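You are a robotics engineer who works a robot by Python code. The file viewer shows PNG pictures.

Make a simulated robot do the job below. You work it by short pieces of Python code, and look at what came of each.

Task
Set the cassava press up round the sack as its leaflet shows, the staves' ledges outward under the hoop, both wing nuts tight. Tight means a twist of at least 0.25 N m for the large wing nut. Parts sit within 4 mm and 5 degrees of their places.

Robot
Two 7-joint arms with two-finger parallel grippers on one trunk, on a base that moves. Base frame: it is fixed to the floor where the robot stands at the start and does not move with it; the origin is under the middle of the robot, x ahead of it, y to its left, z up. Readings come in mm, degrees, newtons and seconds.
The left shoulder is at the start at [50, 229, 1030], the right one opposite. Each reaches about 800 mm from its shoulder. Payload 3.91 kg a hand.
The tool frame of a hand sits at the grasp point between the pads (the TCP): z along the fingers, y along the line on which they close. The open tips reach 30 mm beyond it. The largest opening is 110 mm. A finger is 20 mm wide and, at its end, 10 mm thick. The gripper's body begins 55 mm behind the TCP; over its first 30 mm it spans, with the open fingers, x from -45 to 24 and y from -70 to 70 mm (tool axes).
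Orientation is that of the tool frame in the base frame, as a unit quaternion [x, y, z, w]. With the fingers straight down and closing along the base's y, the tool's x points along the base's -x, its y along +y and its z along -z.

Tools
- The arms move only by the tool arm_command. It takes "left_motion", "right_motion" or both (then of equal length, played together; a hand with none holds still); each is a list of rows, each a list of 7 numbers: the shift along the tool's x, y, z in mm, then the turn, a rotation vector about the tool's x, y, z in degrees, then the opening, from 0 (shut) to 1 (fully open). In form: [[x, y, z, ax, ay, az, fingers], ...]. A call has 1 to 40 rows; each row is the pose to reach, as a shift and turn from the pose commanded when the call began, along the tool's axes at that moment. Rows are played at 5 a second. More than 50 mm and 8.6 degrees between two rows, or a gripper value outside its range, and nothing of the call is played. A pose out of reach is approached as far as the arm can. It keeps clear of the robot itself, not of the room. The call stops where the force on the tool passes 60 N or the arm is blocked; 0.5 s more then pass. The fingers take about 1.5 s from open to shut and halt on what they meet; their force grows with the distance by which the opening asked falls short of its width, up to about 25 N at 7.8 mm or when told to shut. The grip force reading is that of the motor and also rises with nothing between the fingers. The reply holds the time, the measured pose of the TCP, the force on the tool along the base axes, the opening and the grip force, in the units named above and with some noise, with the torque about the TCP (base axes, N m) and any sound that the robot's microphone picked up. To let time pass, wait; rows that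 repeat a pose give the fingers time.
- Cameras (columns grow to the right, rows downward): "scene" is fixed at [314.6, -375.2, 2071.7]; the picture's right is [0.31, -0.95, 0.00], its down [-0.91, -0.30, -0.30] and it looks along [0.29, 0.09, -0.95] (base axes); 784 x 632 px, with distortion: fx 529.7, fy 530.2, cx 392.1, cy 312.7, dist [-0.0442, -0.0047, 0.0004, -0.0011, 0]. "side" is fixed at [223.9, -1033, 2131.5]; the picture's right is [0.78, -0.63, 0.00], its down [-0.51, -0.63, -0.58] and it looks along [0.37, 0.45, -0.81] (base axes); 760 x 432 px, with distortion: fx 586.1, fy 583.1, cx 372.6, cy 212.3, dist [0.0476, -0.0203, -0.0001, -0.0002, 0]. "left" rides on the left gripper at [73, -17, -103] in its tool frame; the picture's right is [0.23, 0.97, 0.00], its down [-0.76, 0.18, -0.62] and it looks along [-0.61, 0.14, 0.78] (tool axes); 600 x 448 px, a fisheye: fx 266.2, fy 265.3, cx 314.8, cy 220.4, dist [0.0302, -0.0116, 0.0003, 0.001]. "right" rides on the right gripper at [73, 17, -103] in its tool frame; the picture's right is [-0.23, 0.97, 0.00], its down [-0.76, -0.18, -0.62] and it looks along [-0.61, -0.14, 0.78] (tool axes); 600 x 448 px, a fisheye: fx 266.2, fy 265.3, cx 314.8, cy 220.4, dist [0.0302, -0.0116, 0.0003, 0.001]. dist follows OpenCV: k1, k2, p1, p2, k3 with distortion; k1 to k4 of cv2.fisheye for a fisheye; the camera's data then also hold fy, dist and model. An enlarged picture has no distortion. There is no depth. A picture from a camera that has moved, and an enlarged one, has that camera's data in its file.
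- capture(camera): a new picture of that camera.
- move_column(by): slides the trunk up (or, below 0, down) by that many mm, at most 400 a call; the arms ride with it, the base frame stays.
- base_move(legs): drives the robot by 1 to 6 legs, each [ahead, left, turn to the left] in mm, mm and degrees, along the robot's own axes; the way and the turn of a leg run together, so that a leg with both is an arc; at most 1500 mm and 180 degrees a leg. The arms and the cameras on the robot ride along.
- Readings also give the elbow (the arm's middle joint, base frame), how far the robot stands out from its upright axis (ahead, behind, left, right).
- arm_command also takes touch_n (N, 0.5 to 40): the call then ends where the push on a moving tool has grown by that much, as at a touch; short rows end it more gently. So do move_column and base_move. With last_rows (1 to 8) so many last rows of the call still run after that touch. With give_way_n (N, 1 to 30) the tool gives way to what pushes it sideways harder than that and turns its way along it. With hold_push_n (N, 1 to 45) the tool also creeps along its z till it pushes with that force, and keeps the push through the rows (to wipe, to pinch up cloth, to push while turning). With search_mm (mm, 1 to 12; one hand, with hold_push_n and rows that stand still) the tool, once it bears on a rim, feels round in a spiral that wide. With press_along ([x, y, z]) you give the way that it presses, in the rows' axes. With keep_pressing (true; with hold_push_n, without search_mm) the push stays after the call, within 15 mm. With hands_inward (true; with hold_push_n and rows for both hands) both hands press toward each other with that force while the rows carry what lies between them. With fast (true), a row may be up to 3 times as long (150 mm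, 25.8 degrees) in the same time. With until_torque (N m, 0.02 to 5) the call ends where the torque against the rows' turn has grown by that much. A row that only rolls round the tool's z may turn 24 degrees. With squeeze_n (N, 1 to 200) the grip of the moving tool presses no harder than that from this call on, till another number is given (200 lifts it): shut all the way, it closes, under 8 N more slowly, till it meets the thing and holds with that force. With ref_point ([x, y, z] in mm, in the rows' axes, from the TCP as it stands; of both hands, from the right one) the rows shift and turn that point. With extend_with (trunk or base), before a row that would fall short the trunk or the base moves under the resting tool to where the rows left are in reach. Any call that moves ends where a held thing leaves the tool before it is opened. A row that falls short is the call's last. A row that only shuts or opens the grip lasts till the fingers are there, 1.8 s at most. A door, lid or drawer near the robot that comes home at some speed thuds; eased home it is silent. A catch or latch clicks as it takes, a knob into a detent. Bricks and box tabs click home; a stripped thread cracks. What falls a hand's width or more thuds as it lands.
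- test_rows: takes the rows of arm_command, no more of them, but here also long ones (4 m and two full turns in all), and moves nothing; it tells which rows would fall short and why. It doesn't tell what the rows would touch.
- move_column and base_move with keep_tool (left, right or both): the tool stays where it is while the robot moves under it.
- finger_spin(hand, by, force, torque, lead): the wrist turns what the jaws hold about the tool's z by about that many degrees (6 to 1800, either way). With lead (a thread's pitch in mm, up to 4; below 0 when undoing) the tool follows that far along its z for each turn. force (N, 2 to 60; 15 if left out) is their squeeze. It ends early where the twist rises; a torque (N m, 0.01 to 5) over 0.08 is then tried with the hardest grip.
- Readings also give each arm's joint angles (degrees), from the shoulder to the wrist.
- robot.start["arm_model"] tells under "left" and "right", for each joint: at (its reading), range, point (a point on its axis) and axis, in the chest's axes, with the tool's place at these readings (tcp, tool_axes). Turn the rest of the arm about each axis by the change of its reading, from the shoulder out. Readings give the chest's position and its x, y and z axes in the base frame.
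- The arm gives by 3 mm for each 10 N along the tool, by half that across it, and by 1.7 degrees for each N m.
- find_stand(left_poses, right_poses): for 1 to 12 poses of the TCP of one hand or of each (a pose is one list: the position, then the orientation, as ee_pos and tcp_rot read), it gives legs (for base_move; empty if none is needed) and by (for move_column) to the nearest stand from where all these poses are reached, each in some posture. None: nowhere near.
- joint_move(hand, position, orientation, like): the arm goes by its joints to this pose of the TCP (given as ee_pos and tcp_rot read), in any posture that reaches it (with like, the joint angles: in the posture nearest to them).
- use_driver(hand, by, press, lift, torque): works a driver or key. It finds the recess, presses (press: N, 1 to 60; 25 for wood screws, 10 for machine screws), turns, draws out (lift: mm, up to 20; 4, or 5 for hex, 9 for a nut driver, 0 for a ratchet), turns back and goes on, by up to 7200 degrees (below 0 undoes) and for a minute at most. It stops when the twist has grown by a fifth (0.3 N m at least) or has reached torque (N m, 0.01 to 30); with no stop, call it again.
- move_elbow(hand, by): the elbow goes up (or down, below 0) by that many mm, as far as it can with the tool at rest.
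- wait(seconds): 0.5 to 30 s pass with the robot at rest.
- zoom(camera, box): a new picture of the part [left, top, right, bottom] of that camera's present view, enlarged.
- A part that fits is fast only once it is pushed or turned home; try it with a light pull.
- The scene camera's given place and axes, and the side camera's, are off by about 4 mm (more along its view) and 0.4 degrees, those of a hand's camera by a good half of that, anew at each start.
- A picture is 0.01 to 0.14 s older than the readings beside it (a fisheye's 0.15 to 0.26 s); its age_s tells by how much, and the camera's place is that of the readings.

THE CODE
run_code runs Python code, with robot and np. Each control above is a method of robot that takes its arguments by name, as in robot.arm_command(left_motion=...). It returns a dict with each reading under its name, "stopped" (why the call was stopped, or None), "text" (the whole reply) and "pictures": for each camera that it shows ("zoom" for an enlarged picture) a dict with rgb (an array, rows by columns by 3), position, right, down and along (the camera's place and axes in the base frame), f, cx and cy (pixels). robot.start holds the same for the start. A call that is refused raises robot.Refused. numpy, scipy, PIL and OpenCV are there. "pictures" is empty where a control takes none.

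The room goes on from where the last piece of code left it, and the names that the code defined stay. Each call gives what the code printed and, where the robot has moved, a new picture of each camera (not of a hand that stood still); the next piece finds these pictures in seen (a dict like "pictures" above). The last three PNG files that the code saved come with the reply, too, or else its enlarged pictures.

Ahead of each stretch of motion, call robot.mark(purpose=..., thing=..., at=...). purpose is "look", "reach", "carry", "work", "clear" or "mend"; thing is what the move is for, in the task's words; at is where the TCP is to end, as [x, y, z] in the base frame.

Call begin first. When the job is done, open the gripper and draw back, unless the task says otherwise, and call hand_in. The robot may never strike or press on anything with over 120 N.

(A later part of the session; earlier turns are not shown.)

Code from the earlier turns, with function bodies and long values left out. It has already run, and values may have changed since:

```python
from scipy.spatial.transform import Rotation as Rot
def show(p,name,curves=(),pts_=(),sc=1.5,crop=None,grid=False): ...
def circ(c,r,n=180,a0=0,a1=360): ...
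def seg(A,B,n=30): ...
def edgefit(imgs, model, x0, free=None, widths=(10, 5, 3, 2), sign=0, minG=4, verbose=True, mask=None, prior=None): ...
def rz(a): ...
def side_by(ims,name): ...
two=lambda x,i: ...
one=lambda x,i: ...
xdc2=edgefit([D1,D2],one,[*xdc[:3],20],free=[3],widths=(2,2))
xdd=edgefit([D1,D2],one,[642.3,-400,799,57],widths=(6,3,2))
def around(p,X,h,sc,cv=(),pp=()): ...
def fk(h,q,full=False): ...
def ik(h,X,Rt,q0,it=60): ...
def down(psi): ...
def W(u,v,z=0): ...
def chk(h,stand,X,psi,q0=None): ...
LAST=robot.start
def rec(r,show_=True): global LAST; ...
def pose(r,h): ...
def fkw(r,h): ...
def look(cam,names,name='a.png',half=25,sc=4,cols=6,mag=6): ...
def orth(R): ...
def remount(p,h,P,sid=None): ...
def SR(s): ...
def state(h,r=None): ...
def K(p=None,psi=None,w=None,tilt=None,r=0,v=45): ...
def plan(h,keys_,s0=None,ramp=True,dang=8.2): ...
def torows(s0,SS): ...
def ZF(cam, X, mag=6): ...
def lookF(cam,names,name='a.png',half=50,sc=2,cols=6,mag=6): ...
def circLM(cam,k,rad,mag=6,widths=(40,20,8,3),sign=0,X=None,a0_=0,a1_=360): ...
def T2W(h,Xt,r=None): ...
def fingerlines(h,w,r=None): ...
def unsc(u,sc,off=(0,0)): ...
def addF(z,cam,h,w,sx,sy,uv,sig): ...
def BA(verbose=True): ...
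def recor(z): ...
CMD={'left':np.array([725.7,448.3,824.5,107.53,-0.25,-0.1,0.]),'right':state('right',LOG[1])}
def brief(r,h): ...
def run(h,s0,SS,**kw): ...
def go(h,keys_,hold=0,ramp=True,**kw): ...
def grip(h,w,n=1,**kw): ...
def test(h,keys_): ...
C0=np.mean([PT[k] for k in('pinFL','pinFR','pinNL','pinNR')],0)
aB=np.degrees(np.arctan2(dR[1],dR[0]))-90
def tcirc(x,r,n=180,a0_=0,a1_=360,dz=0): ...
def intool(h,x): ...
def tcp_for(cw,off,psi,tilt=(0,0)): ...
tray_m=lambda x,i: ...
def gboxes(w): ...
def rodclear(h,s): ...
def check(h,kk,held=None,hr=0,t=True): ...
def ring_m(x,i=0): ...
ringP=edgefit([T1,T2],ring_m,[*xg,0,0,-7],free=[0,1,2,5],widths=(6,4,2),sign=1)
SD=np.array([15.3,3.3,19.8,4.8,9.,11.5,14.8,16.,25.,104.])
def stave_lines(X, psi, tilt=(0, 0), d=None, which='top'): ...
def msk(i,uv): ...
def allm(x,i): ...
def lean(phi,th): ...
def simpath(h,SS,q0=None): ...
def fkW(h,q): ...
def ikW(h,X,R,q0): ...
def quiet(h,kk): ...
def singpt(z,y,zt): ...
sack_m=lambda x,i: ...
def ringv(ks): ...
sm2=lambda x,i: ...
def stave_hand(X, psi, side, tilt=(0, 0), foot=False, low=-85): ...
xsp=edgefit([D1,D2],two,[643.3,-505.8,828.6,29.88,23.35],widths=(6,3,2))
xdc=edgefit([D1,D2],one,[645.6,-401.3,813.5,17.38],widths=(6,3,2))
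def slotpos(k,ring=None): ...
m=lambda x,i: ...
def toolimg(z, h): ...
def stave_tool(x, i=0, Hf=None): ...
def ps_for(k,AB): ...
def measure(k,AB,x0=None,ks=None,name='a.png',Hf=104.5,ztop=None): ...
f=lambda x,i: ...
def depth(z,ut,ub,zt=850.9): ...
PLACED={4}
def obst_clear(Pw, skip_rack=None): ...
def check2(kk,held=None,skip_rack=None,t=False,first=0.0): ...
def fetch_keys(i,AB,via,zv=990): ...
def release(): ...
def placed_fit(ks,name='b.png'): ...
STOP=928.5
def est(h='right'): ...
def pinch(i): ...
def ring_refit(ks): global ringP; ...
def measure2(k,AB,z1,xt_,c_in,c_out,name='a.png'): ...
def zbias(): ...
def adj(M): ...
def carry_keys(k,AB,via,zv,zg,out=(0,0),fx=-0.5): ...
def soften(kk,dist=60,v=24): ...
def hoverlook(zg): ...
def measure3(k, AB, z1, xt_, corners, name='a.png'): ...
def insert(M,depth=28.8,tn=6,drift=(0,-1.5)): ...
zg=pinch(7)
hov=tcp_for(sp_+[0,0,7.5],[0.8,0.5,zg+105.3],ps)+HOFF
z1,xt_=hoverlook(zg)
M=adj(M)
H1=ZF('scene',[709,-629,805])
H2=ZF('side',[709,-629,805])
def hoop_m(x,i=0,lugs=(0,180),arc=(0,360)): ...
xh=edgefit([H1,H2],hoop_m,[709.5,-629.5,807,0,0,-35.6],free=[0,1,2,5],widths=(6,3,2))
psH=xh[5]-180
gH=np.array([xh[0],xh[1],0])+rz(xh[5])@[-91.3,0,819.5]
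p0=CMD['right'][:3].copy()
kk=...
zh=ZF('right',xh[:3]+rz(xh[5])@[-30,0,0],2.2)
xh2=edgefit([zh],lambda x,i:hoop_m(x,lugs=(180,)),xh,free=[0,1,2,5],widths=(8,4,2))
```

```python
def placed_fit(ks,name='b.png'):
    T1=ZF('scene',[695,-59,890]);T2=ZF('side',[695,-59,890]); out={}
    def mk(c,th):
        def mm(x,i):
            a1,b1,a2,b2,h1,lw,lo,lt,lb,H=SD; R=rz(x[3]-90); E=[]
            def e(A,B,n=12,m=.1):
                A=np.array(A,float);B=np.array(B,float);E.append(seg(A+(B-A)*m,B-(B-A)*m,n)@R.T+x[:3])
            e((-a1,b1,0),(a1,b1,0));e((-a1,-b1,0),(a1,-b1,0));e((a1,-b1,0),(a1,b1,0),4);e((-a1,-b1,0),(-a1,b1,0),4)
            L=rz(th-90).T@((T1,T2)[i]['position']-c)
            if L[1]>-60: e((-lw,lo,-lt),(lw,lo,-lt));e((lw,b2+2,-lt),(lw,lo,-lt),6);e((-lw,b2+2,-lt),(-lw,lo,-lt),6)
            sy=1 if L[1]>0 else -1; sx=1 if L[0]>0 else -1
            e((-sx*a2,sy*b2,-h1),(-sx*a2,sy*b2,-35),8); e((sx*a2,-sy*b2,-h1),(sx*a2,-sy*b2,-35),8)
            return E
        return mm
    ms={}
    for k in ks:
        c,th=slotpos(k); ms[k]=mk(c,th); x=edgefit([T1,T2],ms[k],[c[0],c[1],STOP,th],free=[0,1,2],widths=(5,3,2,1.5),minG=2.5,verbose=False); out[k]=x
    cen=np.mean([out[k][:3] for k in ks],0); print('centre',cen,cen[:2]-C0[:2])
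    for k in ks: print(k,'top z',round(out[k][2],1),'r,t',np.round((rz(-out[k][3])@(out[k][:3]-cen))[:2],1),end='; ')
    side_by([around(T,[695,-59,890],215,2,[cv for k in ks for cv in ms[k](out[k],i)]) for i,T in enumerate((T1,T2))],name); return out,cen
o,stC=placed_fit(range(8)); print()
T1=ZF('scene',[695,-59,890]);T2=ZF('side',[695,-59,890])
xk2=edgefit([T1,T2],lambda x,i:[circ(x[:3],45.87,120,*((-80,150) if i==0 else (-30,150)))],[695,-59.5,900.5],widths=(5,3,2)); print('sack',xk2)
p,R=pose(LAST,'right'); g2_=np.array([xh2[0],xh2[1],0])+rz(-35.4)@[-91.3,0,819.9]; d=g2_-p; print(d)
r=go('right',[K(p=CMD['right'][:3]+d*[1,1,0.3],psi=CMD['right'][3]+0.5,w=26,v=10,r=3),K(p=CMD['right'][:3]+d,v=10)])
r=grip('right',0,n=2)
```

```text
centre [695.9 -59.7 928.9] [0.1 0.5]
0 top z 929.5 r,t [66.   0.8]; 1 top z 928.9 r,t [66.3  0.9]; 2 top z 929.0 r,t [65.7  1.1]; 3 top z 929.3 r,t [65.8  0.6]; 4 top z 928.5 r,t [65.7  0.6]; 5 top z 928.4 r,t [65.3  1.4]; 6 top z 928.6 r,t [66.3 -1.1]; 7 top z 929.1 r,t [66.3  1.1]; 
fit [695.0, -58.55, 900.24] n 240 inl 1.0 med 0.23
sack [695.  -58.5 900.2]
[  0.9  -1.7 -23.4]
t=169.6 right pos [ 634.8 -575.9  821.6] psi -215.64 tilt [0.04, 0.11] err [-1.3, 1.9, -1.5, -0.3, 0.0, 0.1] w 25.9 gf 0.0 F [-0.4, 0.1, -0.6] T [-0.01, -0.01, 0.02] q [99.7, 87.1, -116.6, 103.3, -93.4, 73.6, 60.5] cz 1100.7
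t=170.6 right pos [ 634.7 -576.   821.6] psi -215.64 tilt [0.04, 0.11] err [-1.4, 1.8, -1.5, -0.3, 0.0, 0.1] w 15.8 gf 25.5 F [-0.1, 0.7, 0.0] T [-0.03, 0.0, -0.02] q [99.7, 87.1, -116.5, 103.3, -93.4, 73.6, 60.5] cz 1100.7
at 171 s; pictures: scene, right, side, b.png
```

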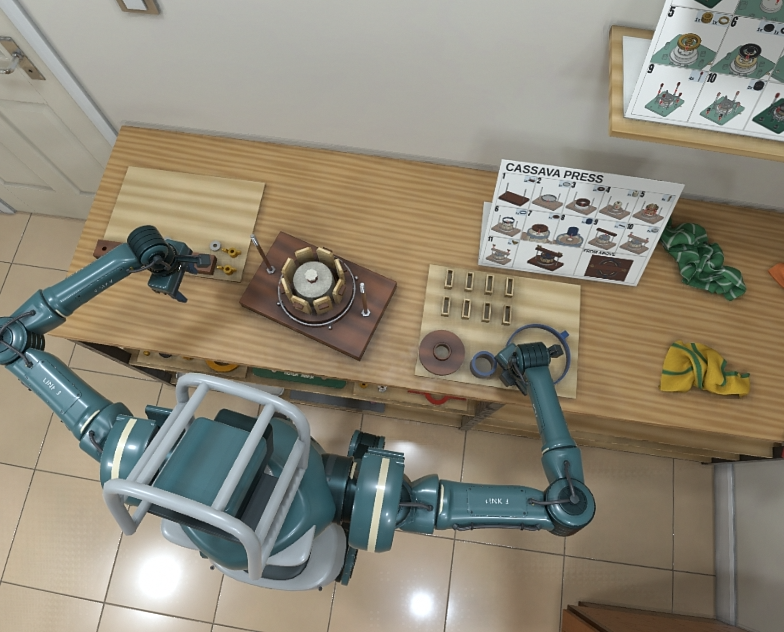

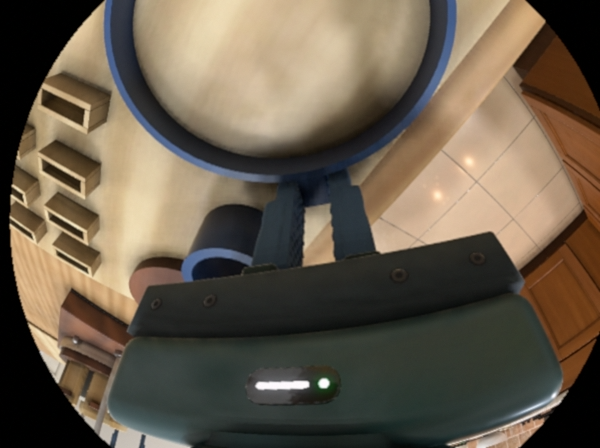

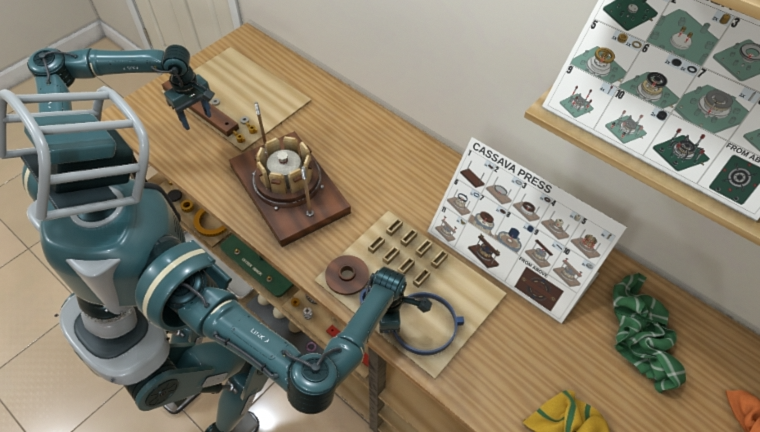

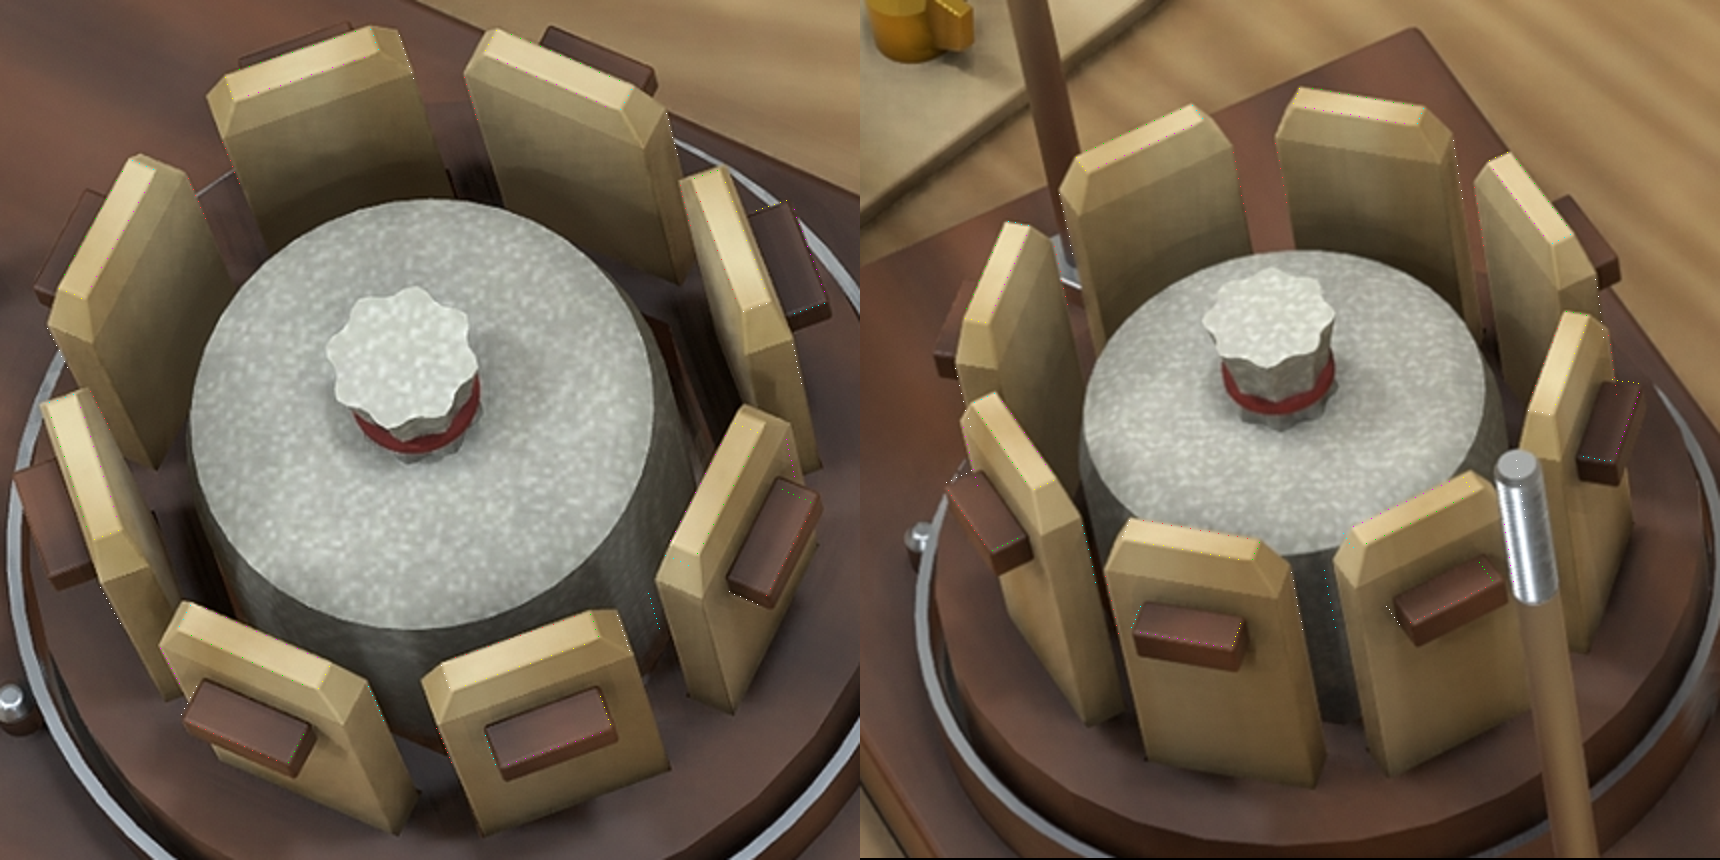

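```python
stC=np.array([696.2,-59.8,928.9]); ringP[:2]=stC[:2]; ringP[5]=-6.0
robot.mark(purpose='carry',thing='hoop',at=(stC*[1,1,0]+rz(aB)@[-91.3,0,946]).tolist())
r=go('right',[K(p=CMD['right'][:3]+[0,0,12],v=8,r=3),K(p=CMD['right'][:3]+[0,0,60],v=25)],hold=2)
p,R=pose(LAST,'right'); xg=p+R@[92,0,14.2]
zh=ZF('right',xg+rz(xh[5])@[-30,0,0],2.0);H1=ZF('scene',xg);H2=ZF('side',xg)
xh3=edgefit([zh,H1,H2],lambda x,i:hoop_m(x,lugs=() if i==0 else (0,)),[*xg,0,0,-35.6],widths=(12,8,4,2)); print(intool('right',xh3))
side_by([show(zh,None,hoop_m(xh3),sc=1.2),show(H2,None,hoop_m(xh3),sc=1.4)],'a.png')
```

```text
t=172.1 right pos [ 635.5 -577.   881.7] psi -215.53 tilt [0.36, 0.37] err [-0.6, 0.8, -1.4, -0.2, 0.4, 0.4] w 15.8 gf 24.9 F [-0.2, 0.7, -1.3] T [0.08, 0.11, 0.0] q [104.2, 89.2, -109.5, 105.1, -90.9, 85.0, 59.9] cz 1100.7
fit [709.84, -629.72, 868.27, -0.05, 0.27, -35.71] n 519 inl 0.91 med 0.32
(array([91.3, -0.3, 12.6]), array([-0.3, -0.3]))
at 172 s; pictures: scene, right, side, a.png
```

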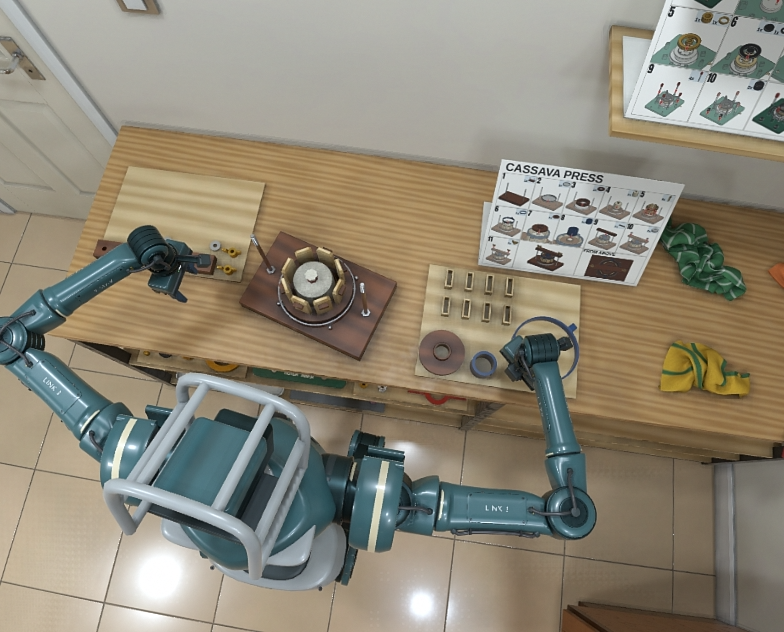

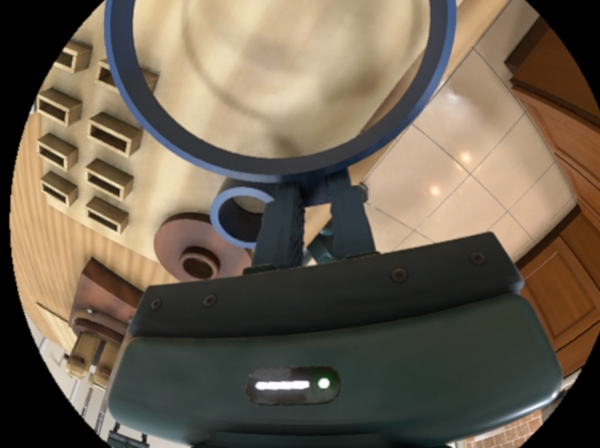

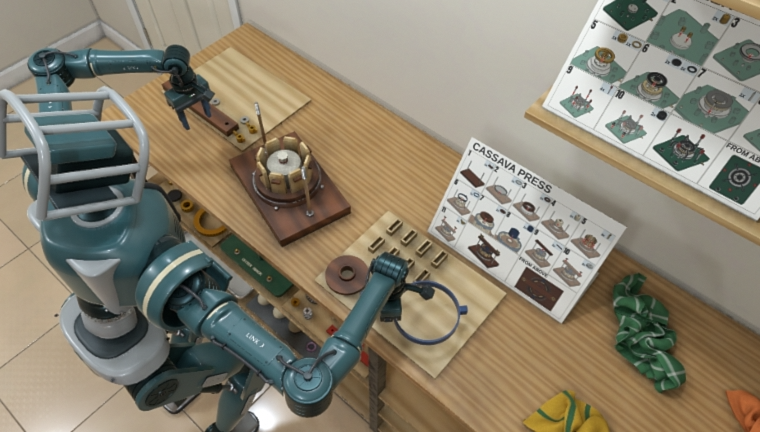

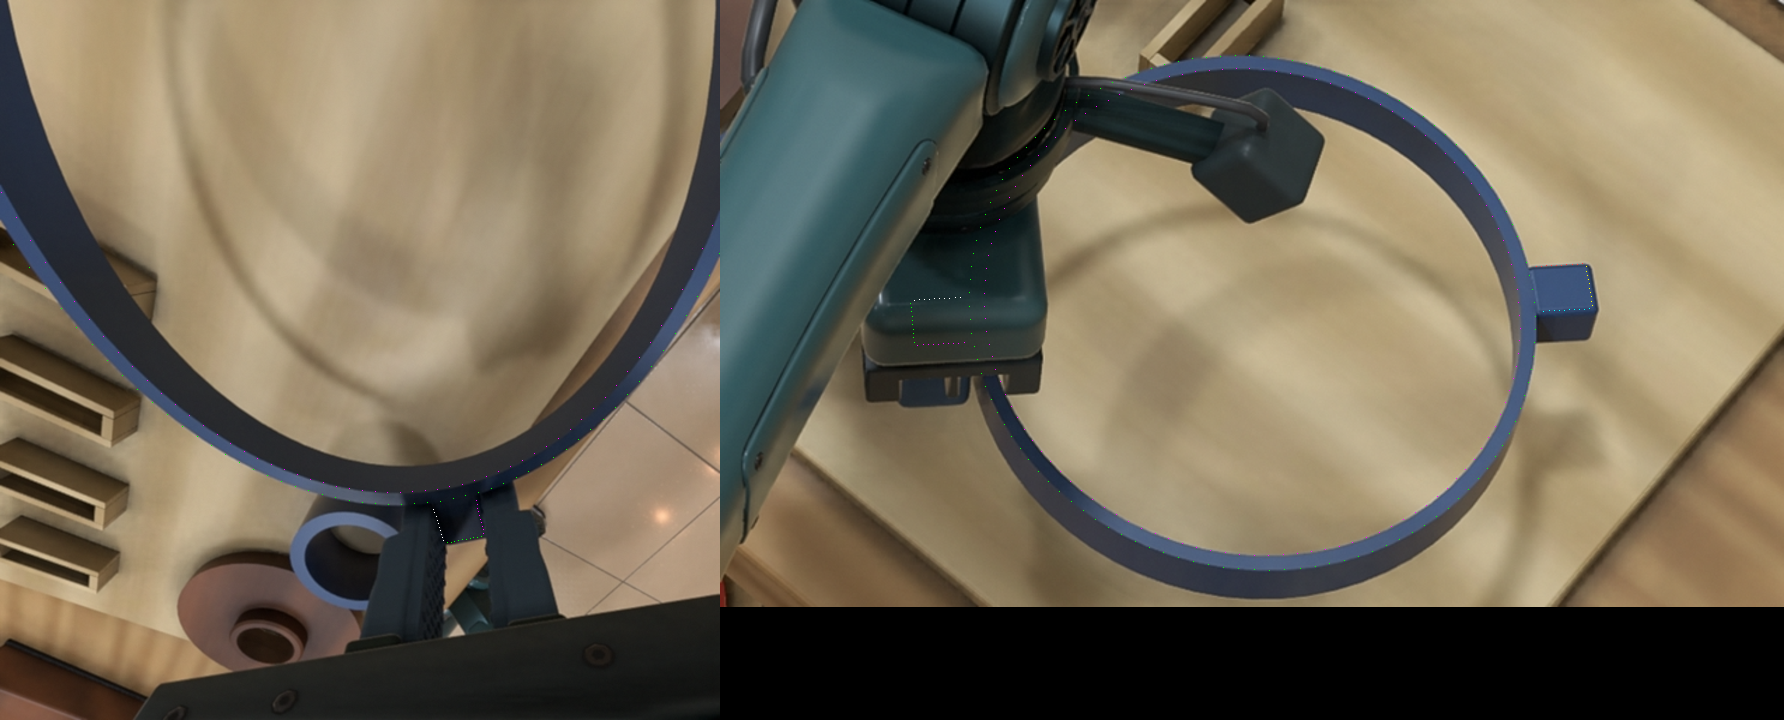

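```python
offH=np.array([91.3,-0.3,13.])
psHp=aB-180+0.3; hov=tcp_for([stC[0],stC[1],929+20.3+8],offH,psHp)+[0,0,1]; print(hov)
kk=[K(p=[625,-420,1072],psi=-205,r=90),K(p=[hov[0],hov[1]-60,1074],psi=psHp,r=5),K(p=[hov[0],hov[1],1072],r=28,v=30),K(p=hov,v=30)]
s0,SS=plan('right',kk,CMD['right'].copy()); D=np.vstack([s0,SS]); D=np.vstack([D[:-1]*(1-f)+D[1:]*f for f in(0.25,0.5,0.75,1.0)])
L=np.vstack([circ(offH+[0,0,20],r_,40) for r_ in(75.5,80)]+[offH+[96,0,20]]); RACK=set()
print(obst_clear(np.vstack([L@SR(s).T+s[:3] for s in D]))); check2(kk,t=True)
```

```text
[605.5 -48.9 971.3]
{'rod': 24.61687753782735, 'sack': 45.75521828163419, 'ring': 87.29999999999995, 'spacer': 38.060950320740346, 'placed': 10.103870162786444}
19 rows {'rod': 57.5, 'sack': 51.6, 'ring': 90.3, 'spacer': 38.2, 'placed': 16.4, 'hand-rod': np.float64(53.0)}
(19, 'every row is in reach')
at 172 s; pictures: scene, side
```

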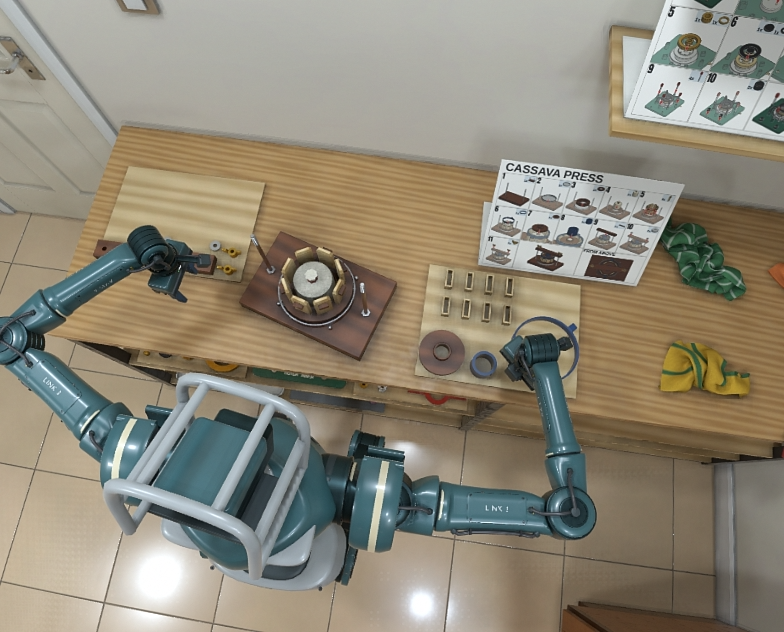

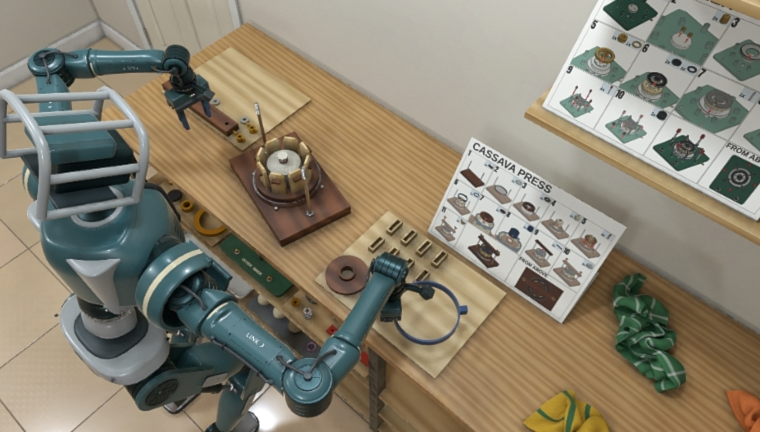

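```python
import inspect
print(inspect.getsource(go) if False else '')
print(CMD['right'], kk)
robot.mark(purpose='carry',thing='hoop',at=[605.5,-48.9,945])
r=go('right',kk,hold=2)
brief(r,'right')
```

```text
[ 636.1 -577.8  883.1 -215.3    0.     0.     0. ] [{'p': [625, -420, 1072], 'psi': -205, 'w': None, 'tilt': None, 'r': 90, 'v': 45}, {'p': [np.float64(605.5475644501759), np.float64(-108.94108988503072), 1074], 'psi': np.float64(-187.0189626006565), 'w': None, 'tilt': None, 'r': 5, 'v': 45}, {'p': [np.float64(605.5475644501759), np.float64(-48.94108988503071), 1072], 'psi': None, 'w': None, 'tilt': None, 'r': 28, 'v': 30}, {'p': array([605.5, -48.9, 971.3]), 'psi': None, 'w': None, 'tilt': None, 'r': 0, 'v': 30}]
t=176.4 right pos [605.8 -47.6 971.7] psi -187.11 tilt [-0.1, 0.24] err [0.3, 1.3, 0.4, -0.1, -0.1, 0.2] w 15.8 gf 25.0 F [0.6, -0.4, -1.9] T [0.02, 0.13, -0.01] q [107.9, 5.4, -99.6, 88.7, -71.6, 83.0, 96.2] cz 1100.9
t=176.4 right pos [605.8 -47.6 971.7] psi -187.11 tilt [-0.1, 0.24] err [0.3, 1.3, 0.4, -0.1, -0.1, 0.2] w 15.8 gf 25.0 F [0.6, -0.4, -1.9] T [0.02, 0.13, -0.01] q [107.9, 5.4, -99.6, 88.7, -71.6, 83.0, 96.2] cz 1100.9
at 176 s; pictures: scene, right, side
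```

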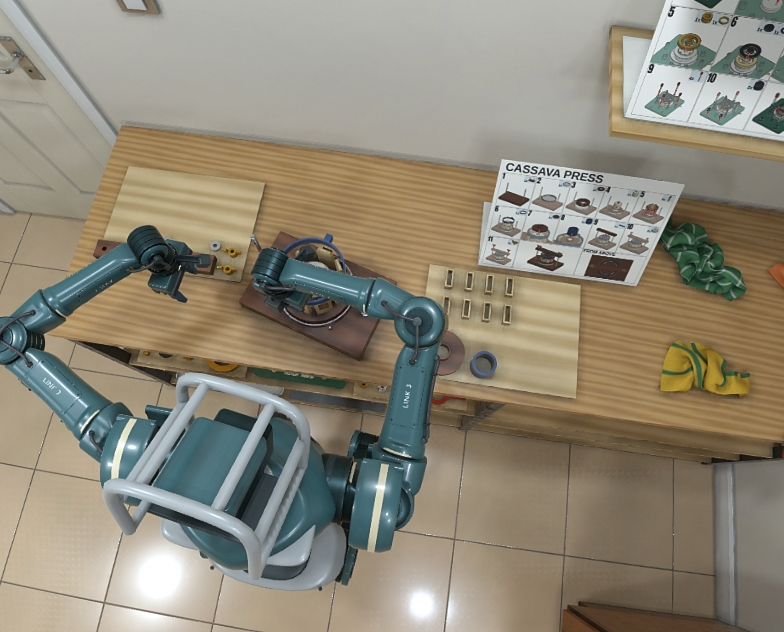

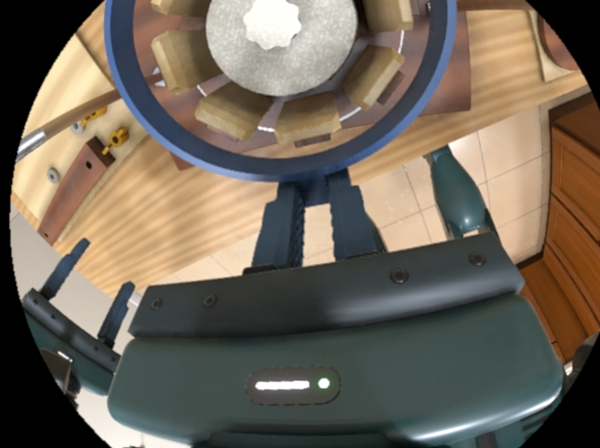

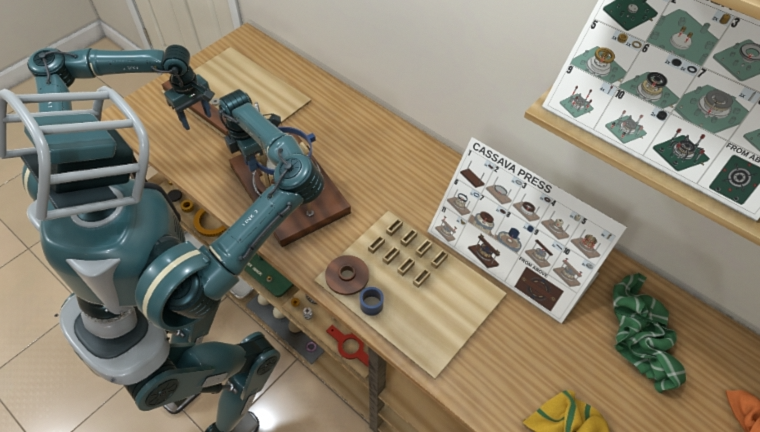

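```python
zh=ZF('right',[680,-58,940],2.0)
hc=T2W('right',offH); print('hoop from TCP',hc)
xh4=edgefit([zh],lambda x,i:hoop_m(x,i,lugs=(),arc=(80,280)),[*hc,0,0,-7],free=[0,1],widths=(8,4,2))
def tops(x,i,ks=range(8)):
    a1,b1=SD[:2]; E=[]
    for k in ks:
        c,th=slotpos(k); c=np.array([c[0],c[1],0])-[ringP[0],ringP[1],0]+x[:3]; R=rz(th-90)
        for A,B,n in(((-a1,b1,0),(a1,b1,0),12),((-a1,-b1,0),(a1,-b1,0),12),((a1,-b1,0),(a1,b1,0),4),((-a1,-b1,0),(-a1,b1,0),4)):
            A=np.array(A);B=np.array(B);E.append(seg(A+(B-A)*.1,B-(B-A)*.1,n)@R.T+c)
    return E
print(SD,STOP,ringP)
xs_=edgefit([zh],tops,[ringP[0],ringP[1],STOP],free=[0,1],widths=(8,4,2),minG=2.5)
show(zh,'a.png',hoop_m(xh4)+tops(xs_,0),sc=2)
show(zh,'b.png',sc=2)
```

```text
hoop from TCP [696.4 -58.6 958.3]
fit [696.06, -59.16, 958.35, 0.0, 0.0, -7.0] n 189 inl 1.0 med 0.25
[ 15.    3.   20.    5.    9.6  11.7  14.8  17.1  26.3 104. ] 928.5 [696.2 -59.8 850.9   0.    0.   -6. ]
fit [695.92, -58.67, 928.5] n 161 inl 0.82 med 0.66
at 176 s; pictures: a.png, b.png
```

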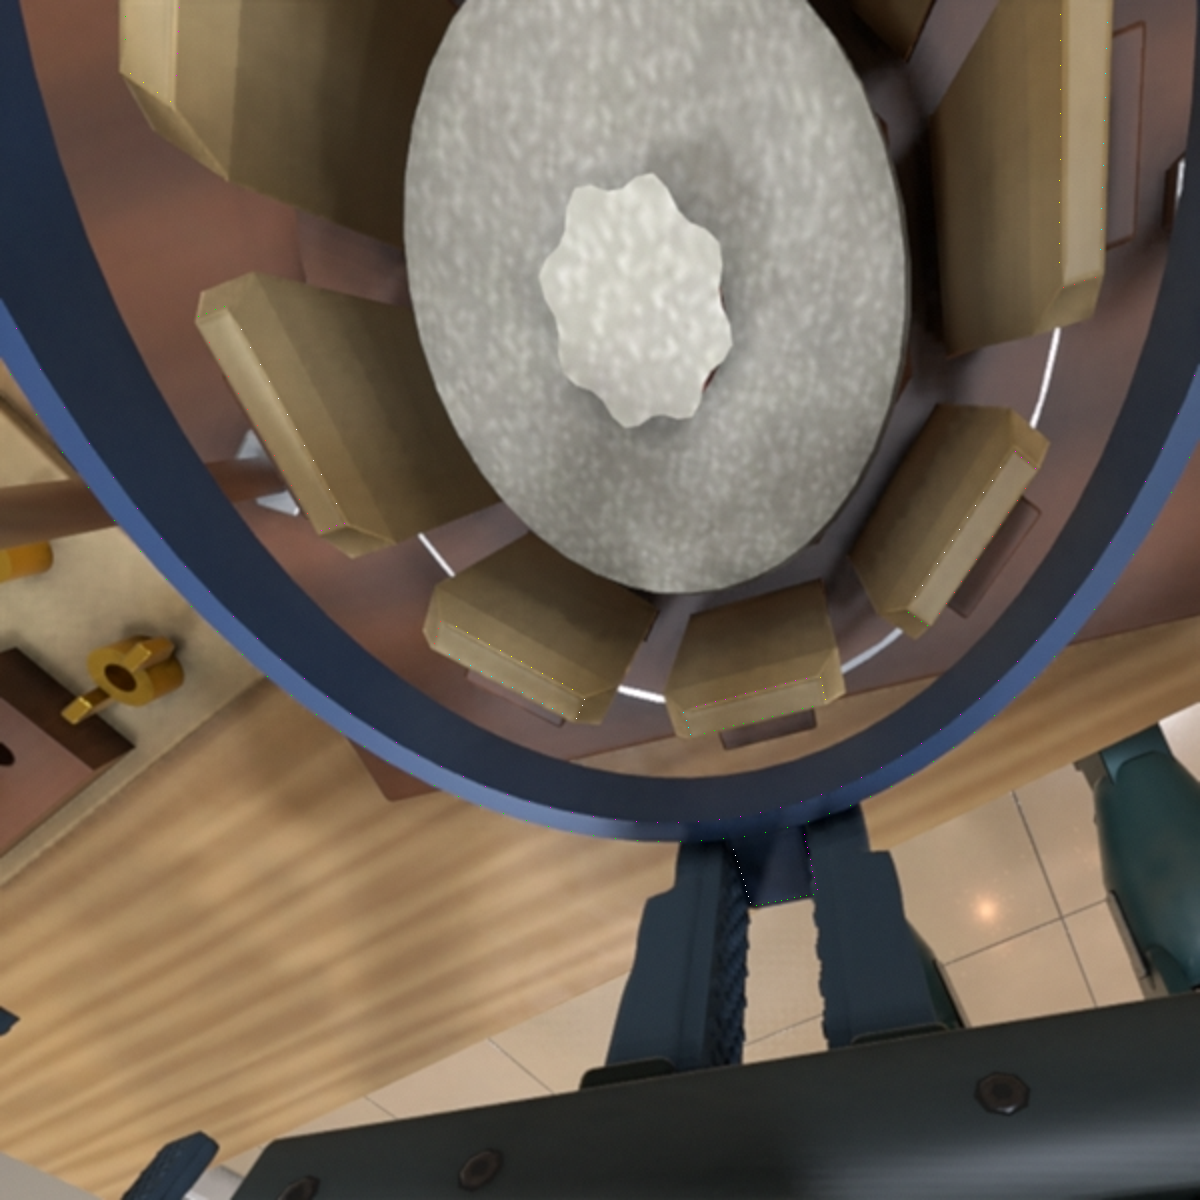

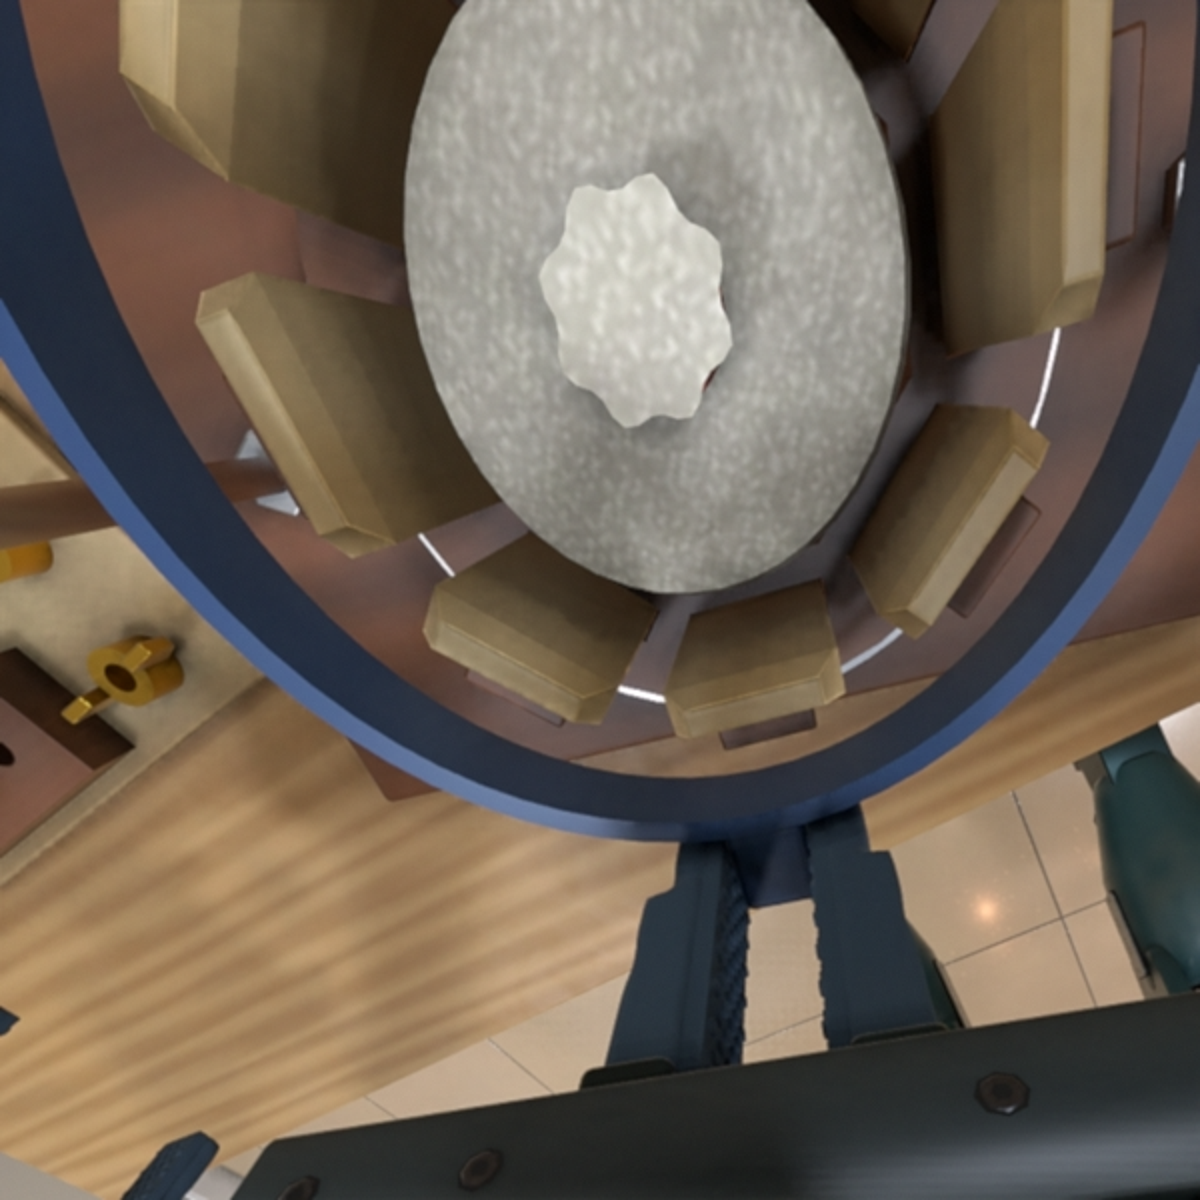

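```python
xh5=edgefit([zh],lambda x,i:hoop_m(x,i,lugs=(180,),arc=(80,280)),xh4,free=[0,1,2,3,4,5],widths=(4,2))
p=CMD['right'][:3].copy()
r=go('right',[K(p+[-0.1,-0.2,-14],v=7),K(p+[-0.1,-0.4,-29],v=4)],ramp=False,touch_n=3)
print(r['text'])
```

```text
fit [696.91, -59.57, 958.17, 0.47, 1.34, -7.55] n 215 inl 0.99 med 0.19
   (cmd reset) stopped in row 6 (right hand): the force on the tool changed by as much as was asked; the commanded pose now lies on the row's line, as far along as the tool got
t=178.5 right pos [604.9 -48.9 944.9] psi -187.11 tilt [-0.12, -0.11] err [0.0, 0.0, 0.0, 0.0, 0.0, 0.0] w 15.8 gf 25.4 F [-0.7, -0.4, -0.2] T [-0.02, 0.12, 0.02] q [105.7, 5.3, -101.6, 90.0, -74.3, 80.2, 97.3] cz 1100.9
   ! stopped in row 6 (right hand): the force on the tool changed by as much as was asked; the commanded pose now lies on the row's line, as far along as the tool got
time: 178.5
left_ee_pos: [583.1, 208.8, 949.1]
left_tcp_rot: [0.736, -0.677, -0.002, 0.003]
left_force: [-1.1, -0.5, -0.9]
left_ft_torque: [-0.03, -0.02, 0.0]
left_width: 61.7
left_grasp_force: 0.0
left_joint angles: [108.1, 64.2, -105.0, 108.4, -81.9, 89.2, -50.3]
left_elbow: [330.0, 363.5, 1140.8]
right_ee_pos: [604.9, -48.9, 944.9]
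right_tcp_rot: [0.998, -0.062, 0.001, 0.001]
right_force: [-0.7, -0.4, -0.2]
right_ft_torque: [-0.02, 0.12, 0.02]
right_width: 15.8
right_grasp_force: 25.4
right_joint angles: [105.7, 5.3, -101.6, 90.0, -74.3, 80.2, 97.3]
right_elbow: [584.6, -342.6, 1179.7]
right joints allow a turn about the tool's z of: [110.0, -270.0]
trunk travel left (down, up): [-320.0, 183.0]
robot x, y, heading: [204.5, -155.4, 8.4]
stands out: [505.0, 295.0, 566.0, 295.0]
chest position: [205.3, -160.9, 1100.9]
chest axes: [[0.9895, 0.1442, 0.0], [-0.1442, 0.9895, 0.0], [0.0, 0.0, 1.0]]
stops so far: 1
stopped in row 6 (right hand): the force on the tool changed by as much as was asked; the commanded pose now lies on the row's line, as far along as the tool got
at 178 s; pictures: scene, right, side
```

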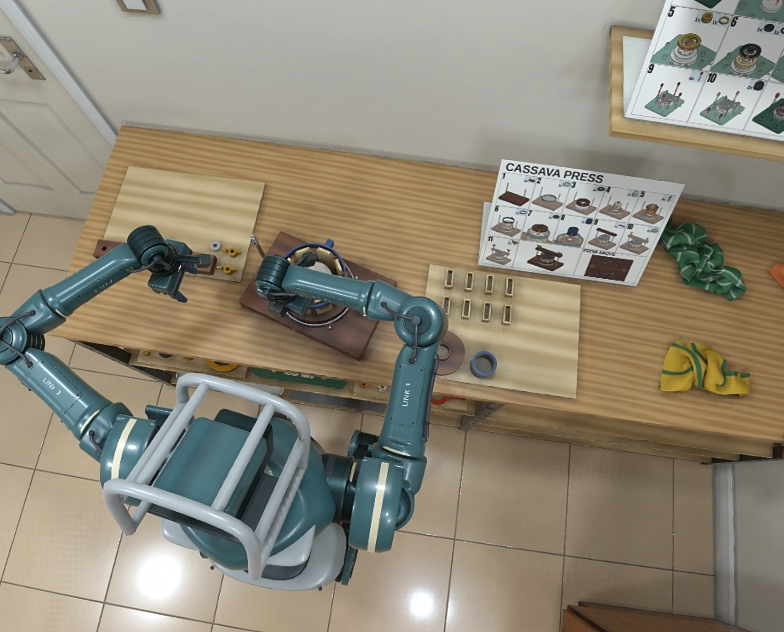

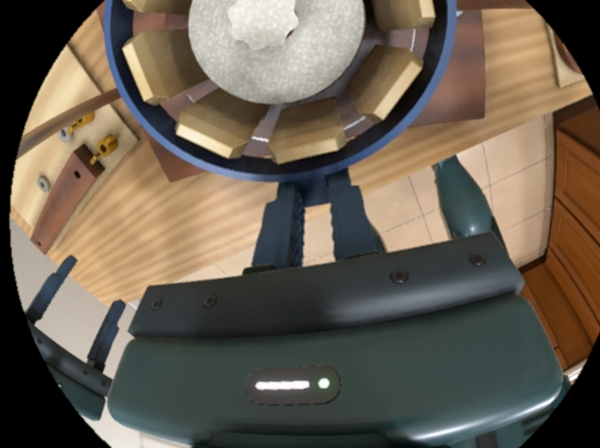

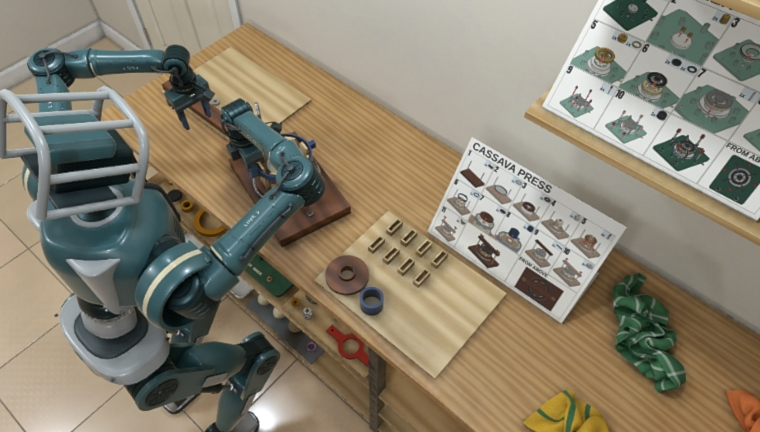

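```python
zk=ZF('right',[695,-58.5,925],3.0)
xkn=edgefit([zk],one,[695,-58.5,928.5,14.5],free=[0,1,3],widths=(14,10,8))
xsk=edgefit([zk],one,[695,-58.5,900.3,47],free=[0,1,3],widths=(14,8,4))
zh=ZF('right',[680,-58,930],2.0)
xs_=edgefit([zh],tops,[ringP[0],ringP[1],STOP],free=[0,1],widths=(8,4,2),minG=2.5)
xh6=edgefit([zh],lambda x,i:hoop_m(x,i,lugs=(),arc=(80,280)),[*T2W('right',offH),0,0,-7],free=[0,1],widths=(8,4,2))
show(zk,'a.png',one(xkn,0)+one(xsk,0),sc=1.5)
print(xdc,xsp,xdc2,xdd)
p=CMD['right'][:3].copy()
gD=np.array([645.7,-401.4,833.5]); psD=-200
kk=[K(p+[-2,0,50],r=20,v=30),K([618,-215,992],psi=-193,w=60,r=60),K(gD+[0,0,110],psi=psD,w=66,r=60),K(gD+[0,0,24],v=30)]
sv=CMD['right'].copy(); CMD['right'][6]=26/110
check('right',kk); CMD['right']=sv
```

```text
fit [695.25, -58.78, 928.5, 14.33] n 169 inl 0.14 med 3.73
fit [694.86, -58.96, 900.3, 46.05] n 119 inl 1.0 med 0.25
fit [695.1, -59.52, 928.5] n 119 inl 0.74 med 0.58
fit [695.51, -60.53, 932.09, 0.0, 0.0, -7.0] n 189 inl 1.0 med 0.25
[ 645.8 -401.4  812.6   17.4] [ 643.2 -505.8  828.4   29.9   23.4] [ 642.8 -400.4  813.6   20.9] [ 642.8 -400.3  801.6   56.8]
14 rows; min rod clearance 23.0 at [ 622.8 -245.5  982.9 -194.2]
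14 rows
every row is in reach
at 178 s; pictures: scene, side, a.png
```

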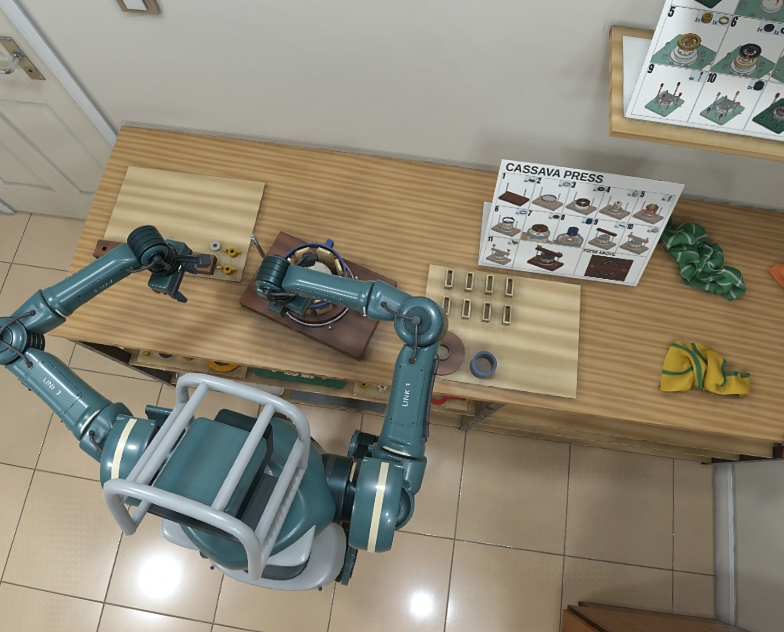

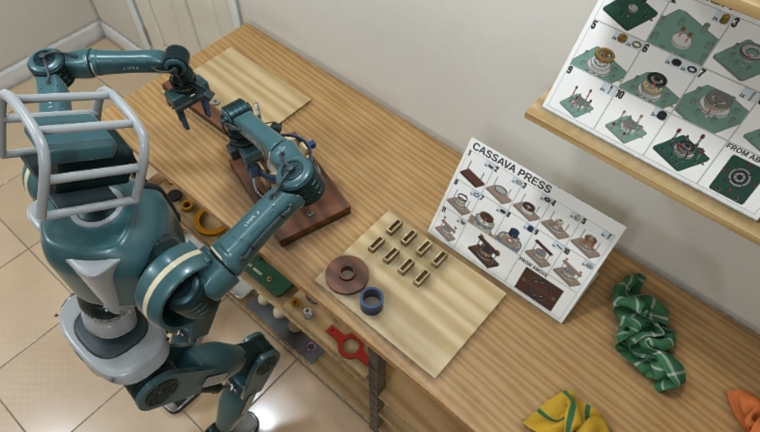

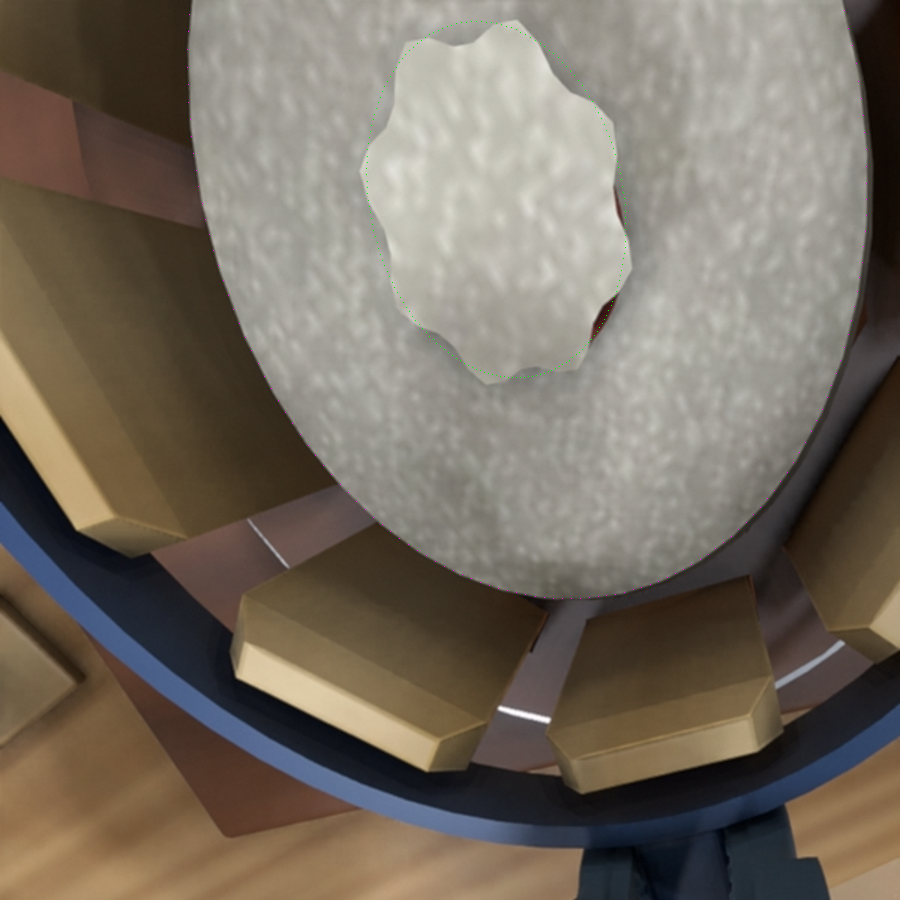

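```python
robot.mark(purpose='clear',thing='hoop',at=list(CMD['right'][:3]+[0,0,45]))
r=grip('right',27)
robot.mark(purpose='reach',thing='disc',at=list(gD))
r=go('right',kk,hold=2)
zd=ZF('right',[645.7,-401.4,805],2.5)
def disc_m(x,i=0):
    return [tcirc(x,17.4,60),tcirc(x,56.8,150,dz=-11.8)]
xd=edgefit([zd],disc_m,[645.7,-401.4,813.3,0,0],free=[0,1,2],widths=(14,8,4,2))
show(zd,'a.png',disc_m(xd)+fingerlines('right',66),sc=1.5)
```

```text
t=179.1 right pos [605.4 -48.8 944.7] psi -187.11 tilt [-0.12, -0.11] err [0.5, 0.1, -0.2, 0.0, 0.0, 0.0] w 26.4 gf 0.1 F [0.0, 0.4, -0.3] T [-0.01, -0.04, 0.01] q [105.6, 5.2, -101.6, 89.9, -74.2, 80.2, 97.2] cz 1100.9
t=182.5 right pos [ 647.  -399.3  854.9] psi -199.81 tilt [0.36, 0.05] err [1.3, 2.1, -2.6, 0.2, 0.4, 0.1] w 66.4 gf 0.0 F [-1.1, 0.1, 0.2] T [0.01, 0.01, 0.01] q [101.1, 65.8, -113.8, 114.3, -91.2, 75.5, 75.8] cz 1101.0
fit [644.95, -400.81, 812.98, 0.0, 0.0] n 185 inl 0.96 med 0.23
at 183 s; pictures: scene, right, side, a.png
```

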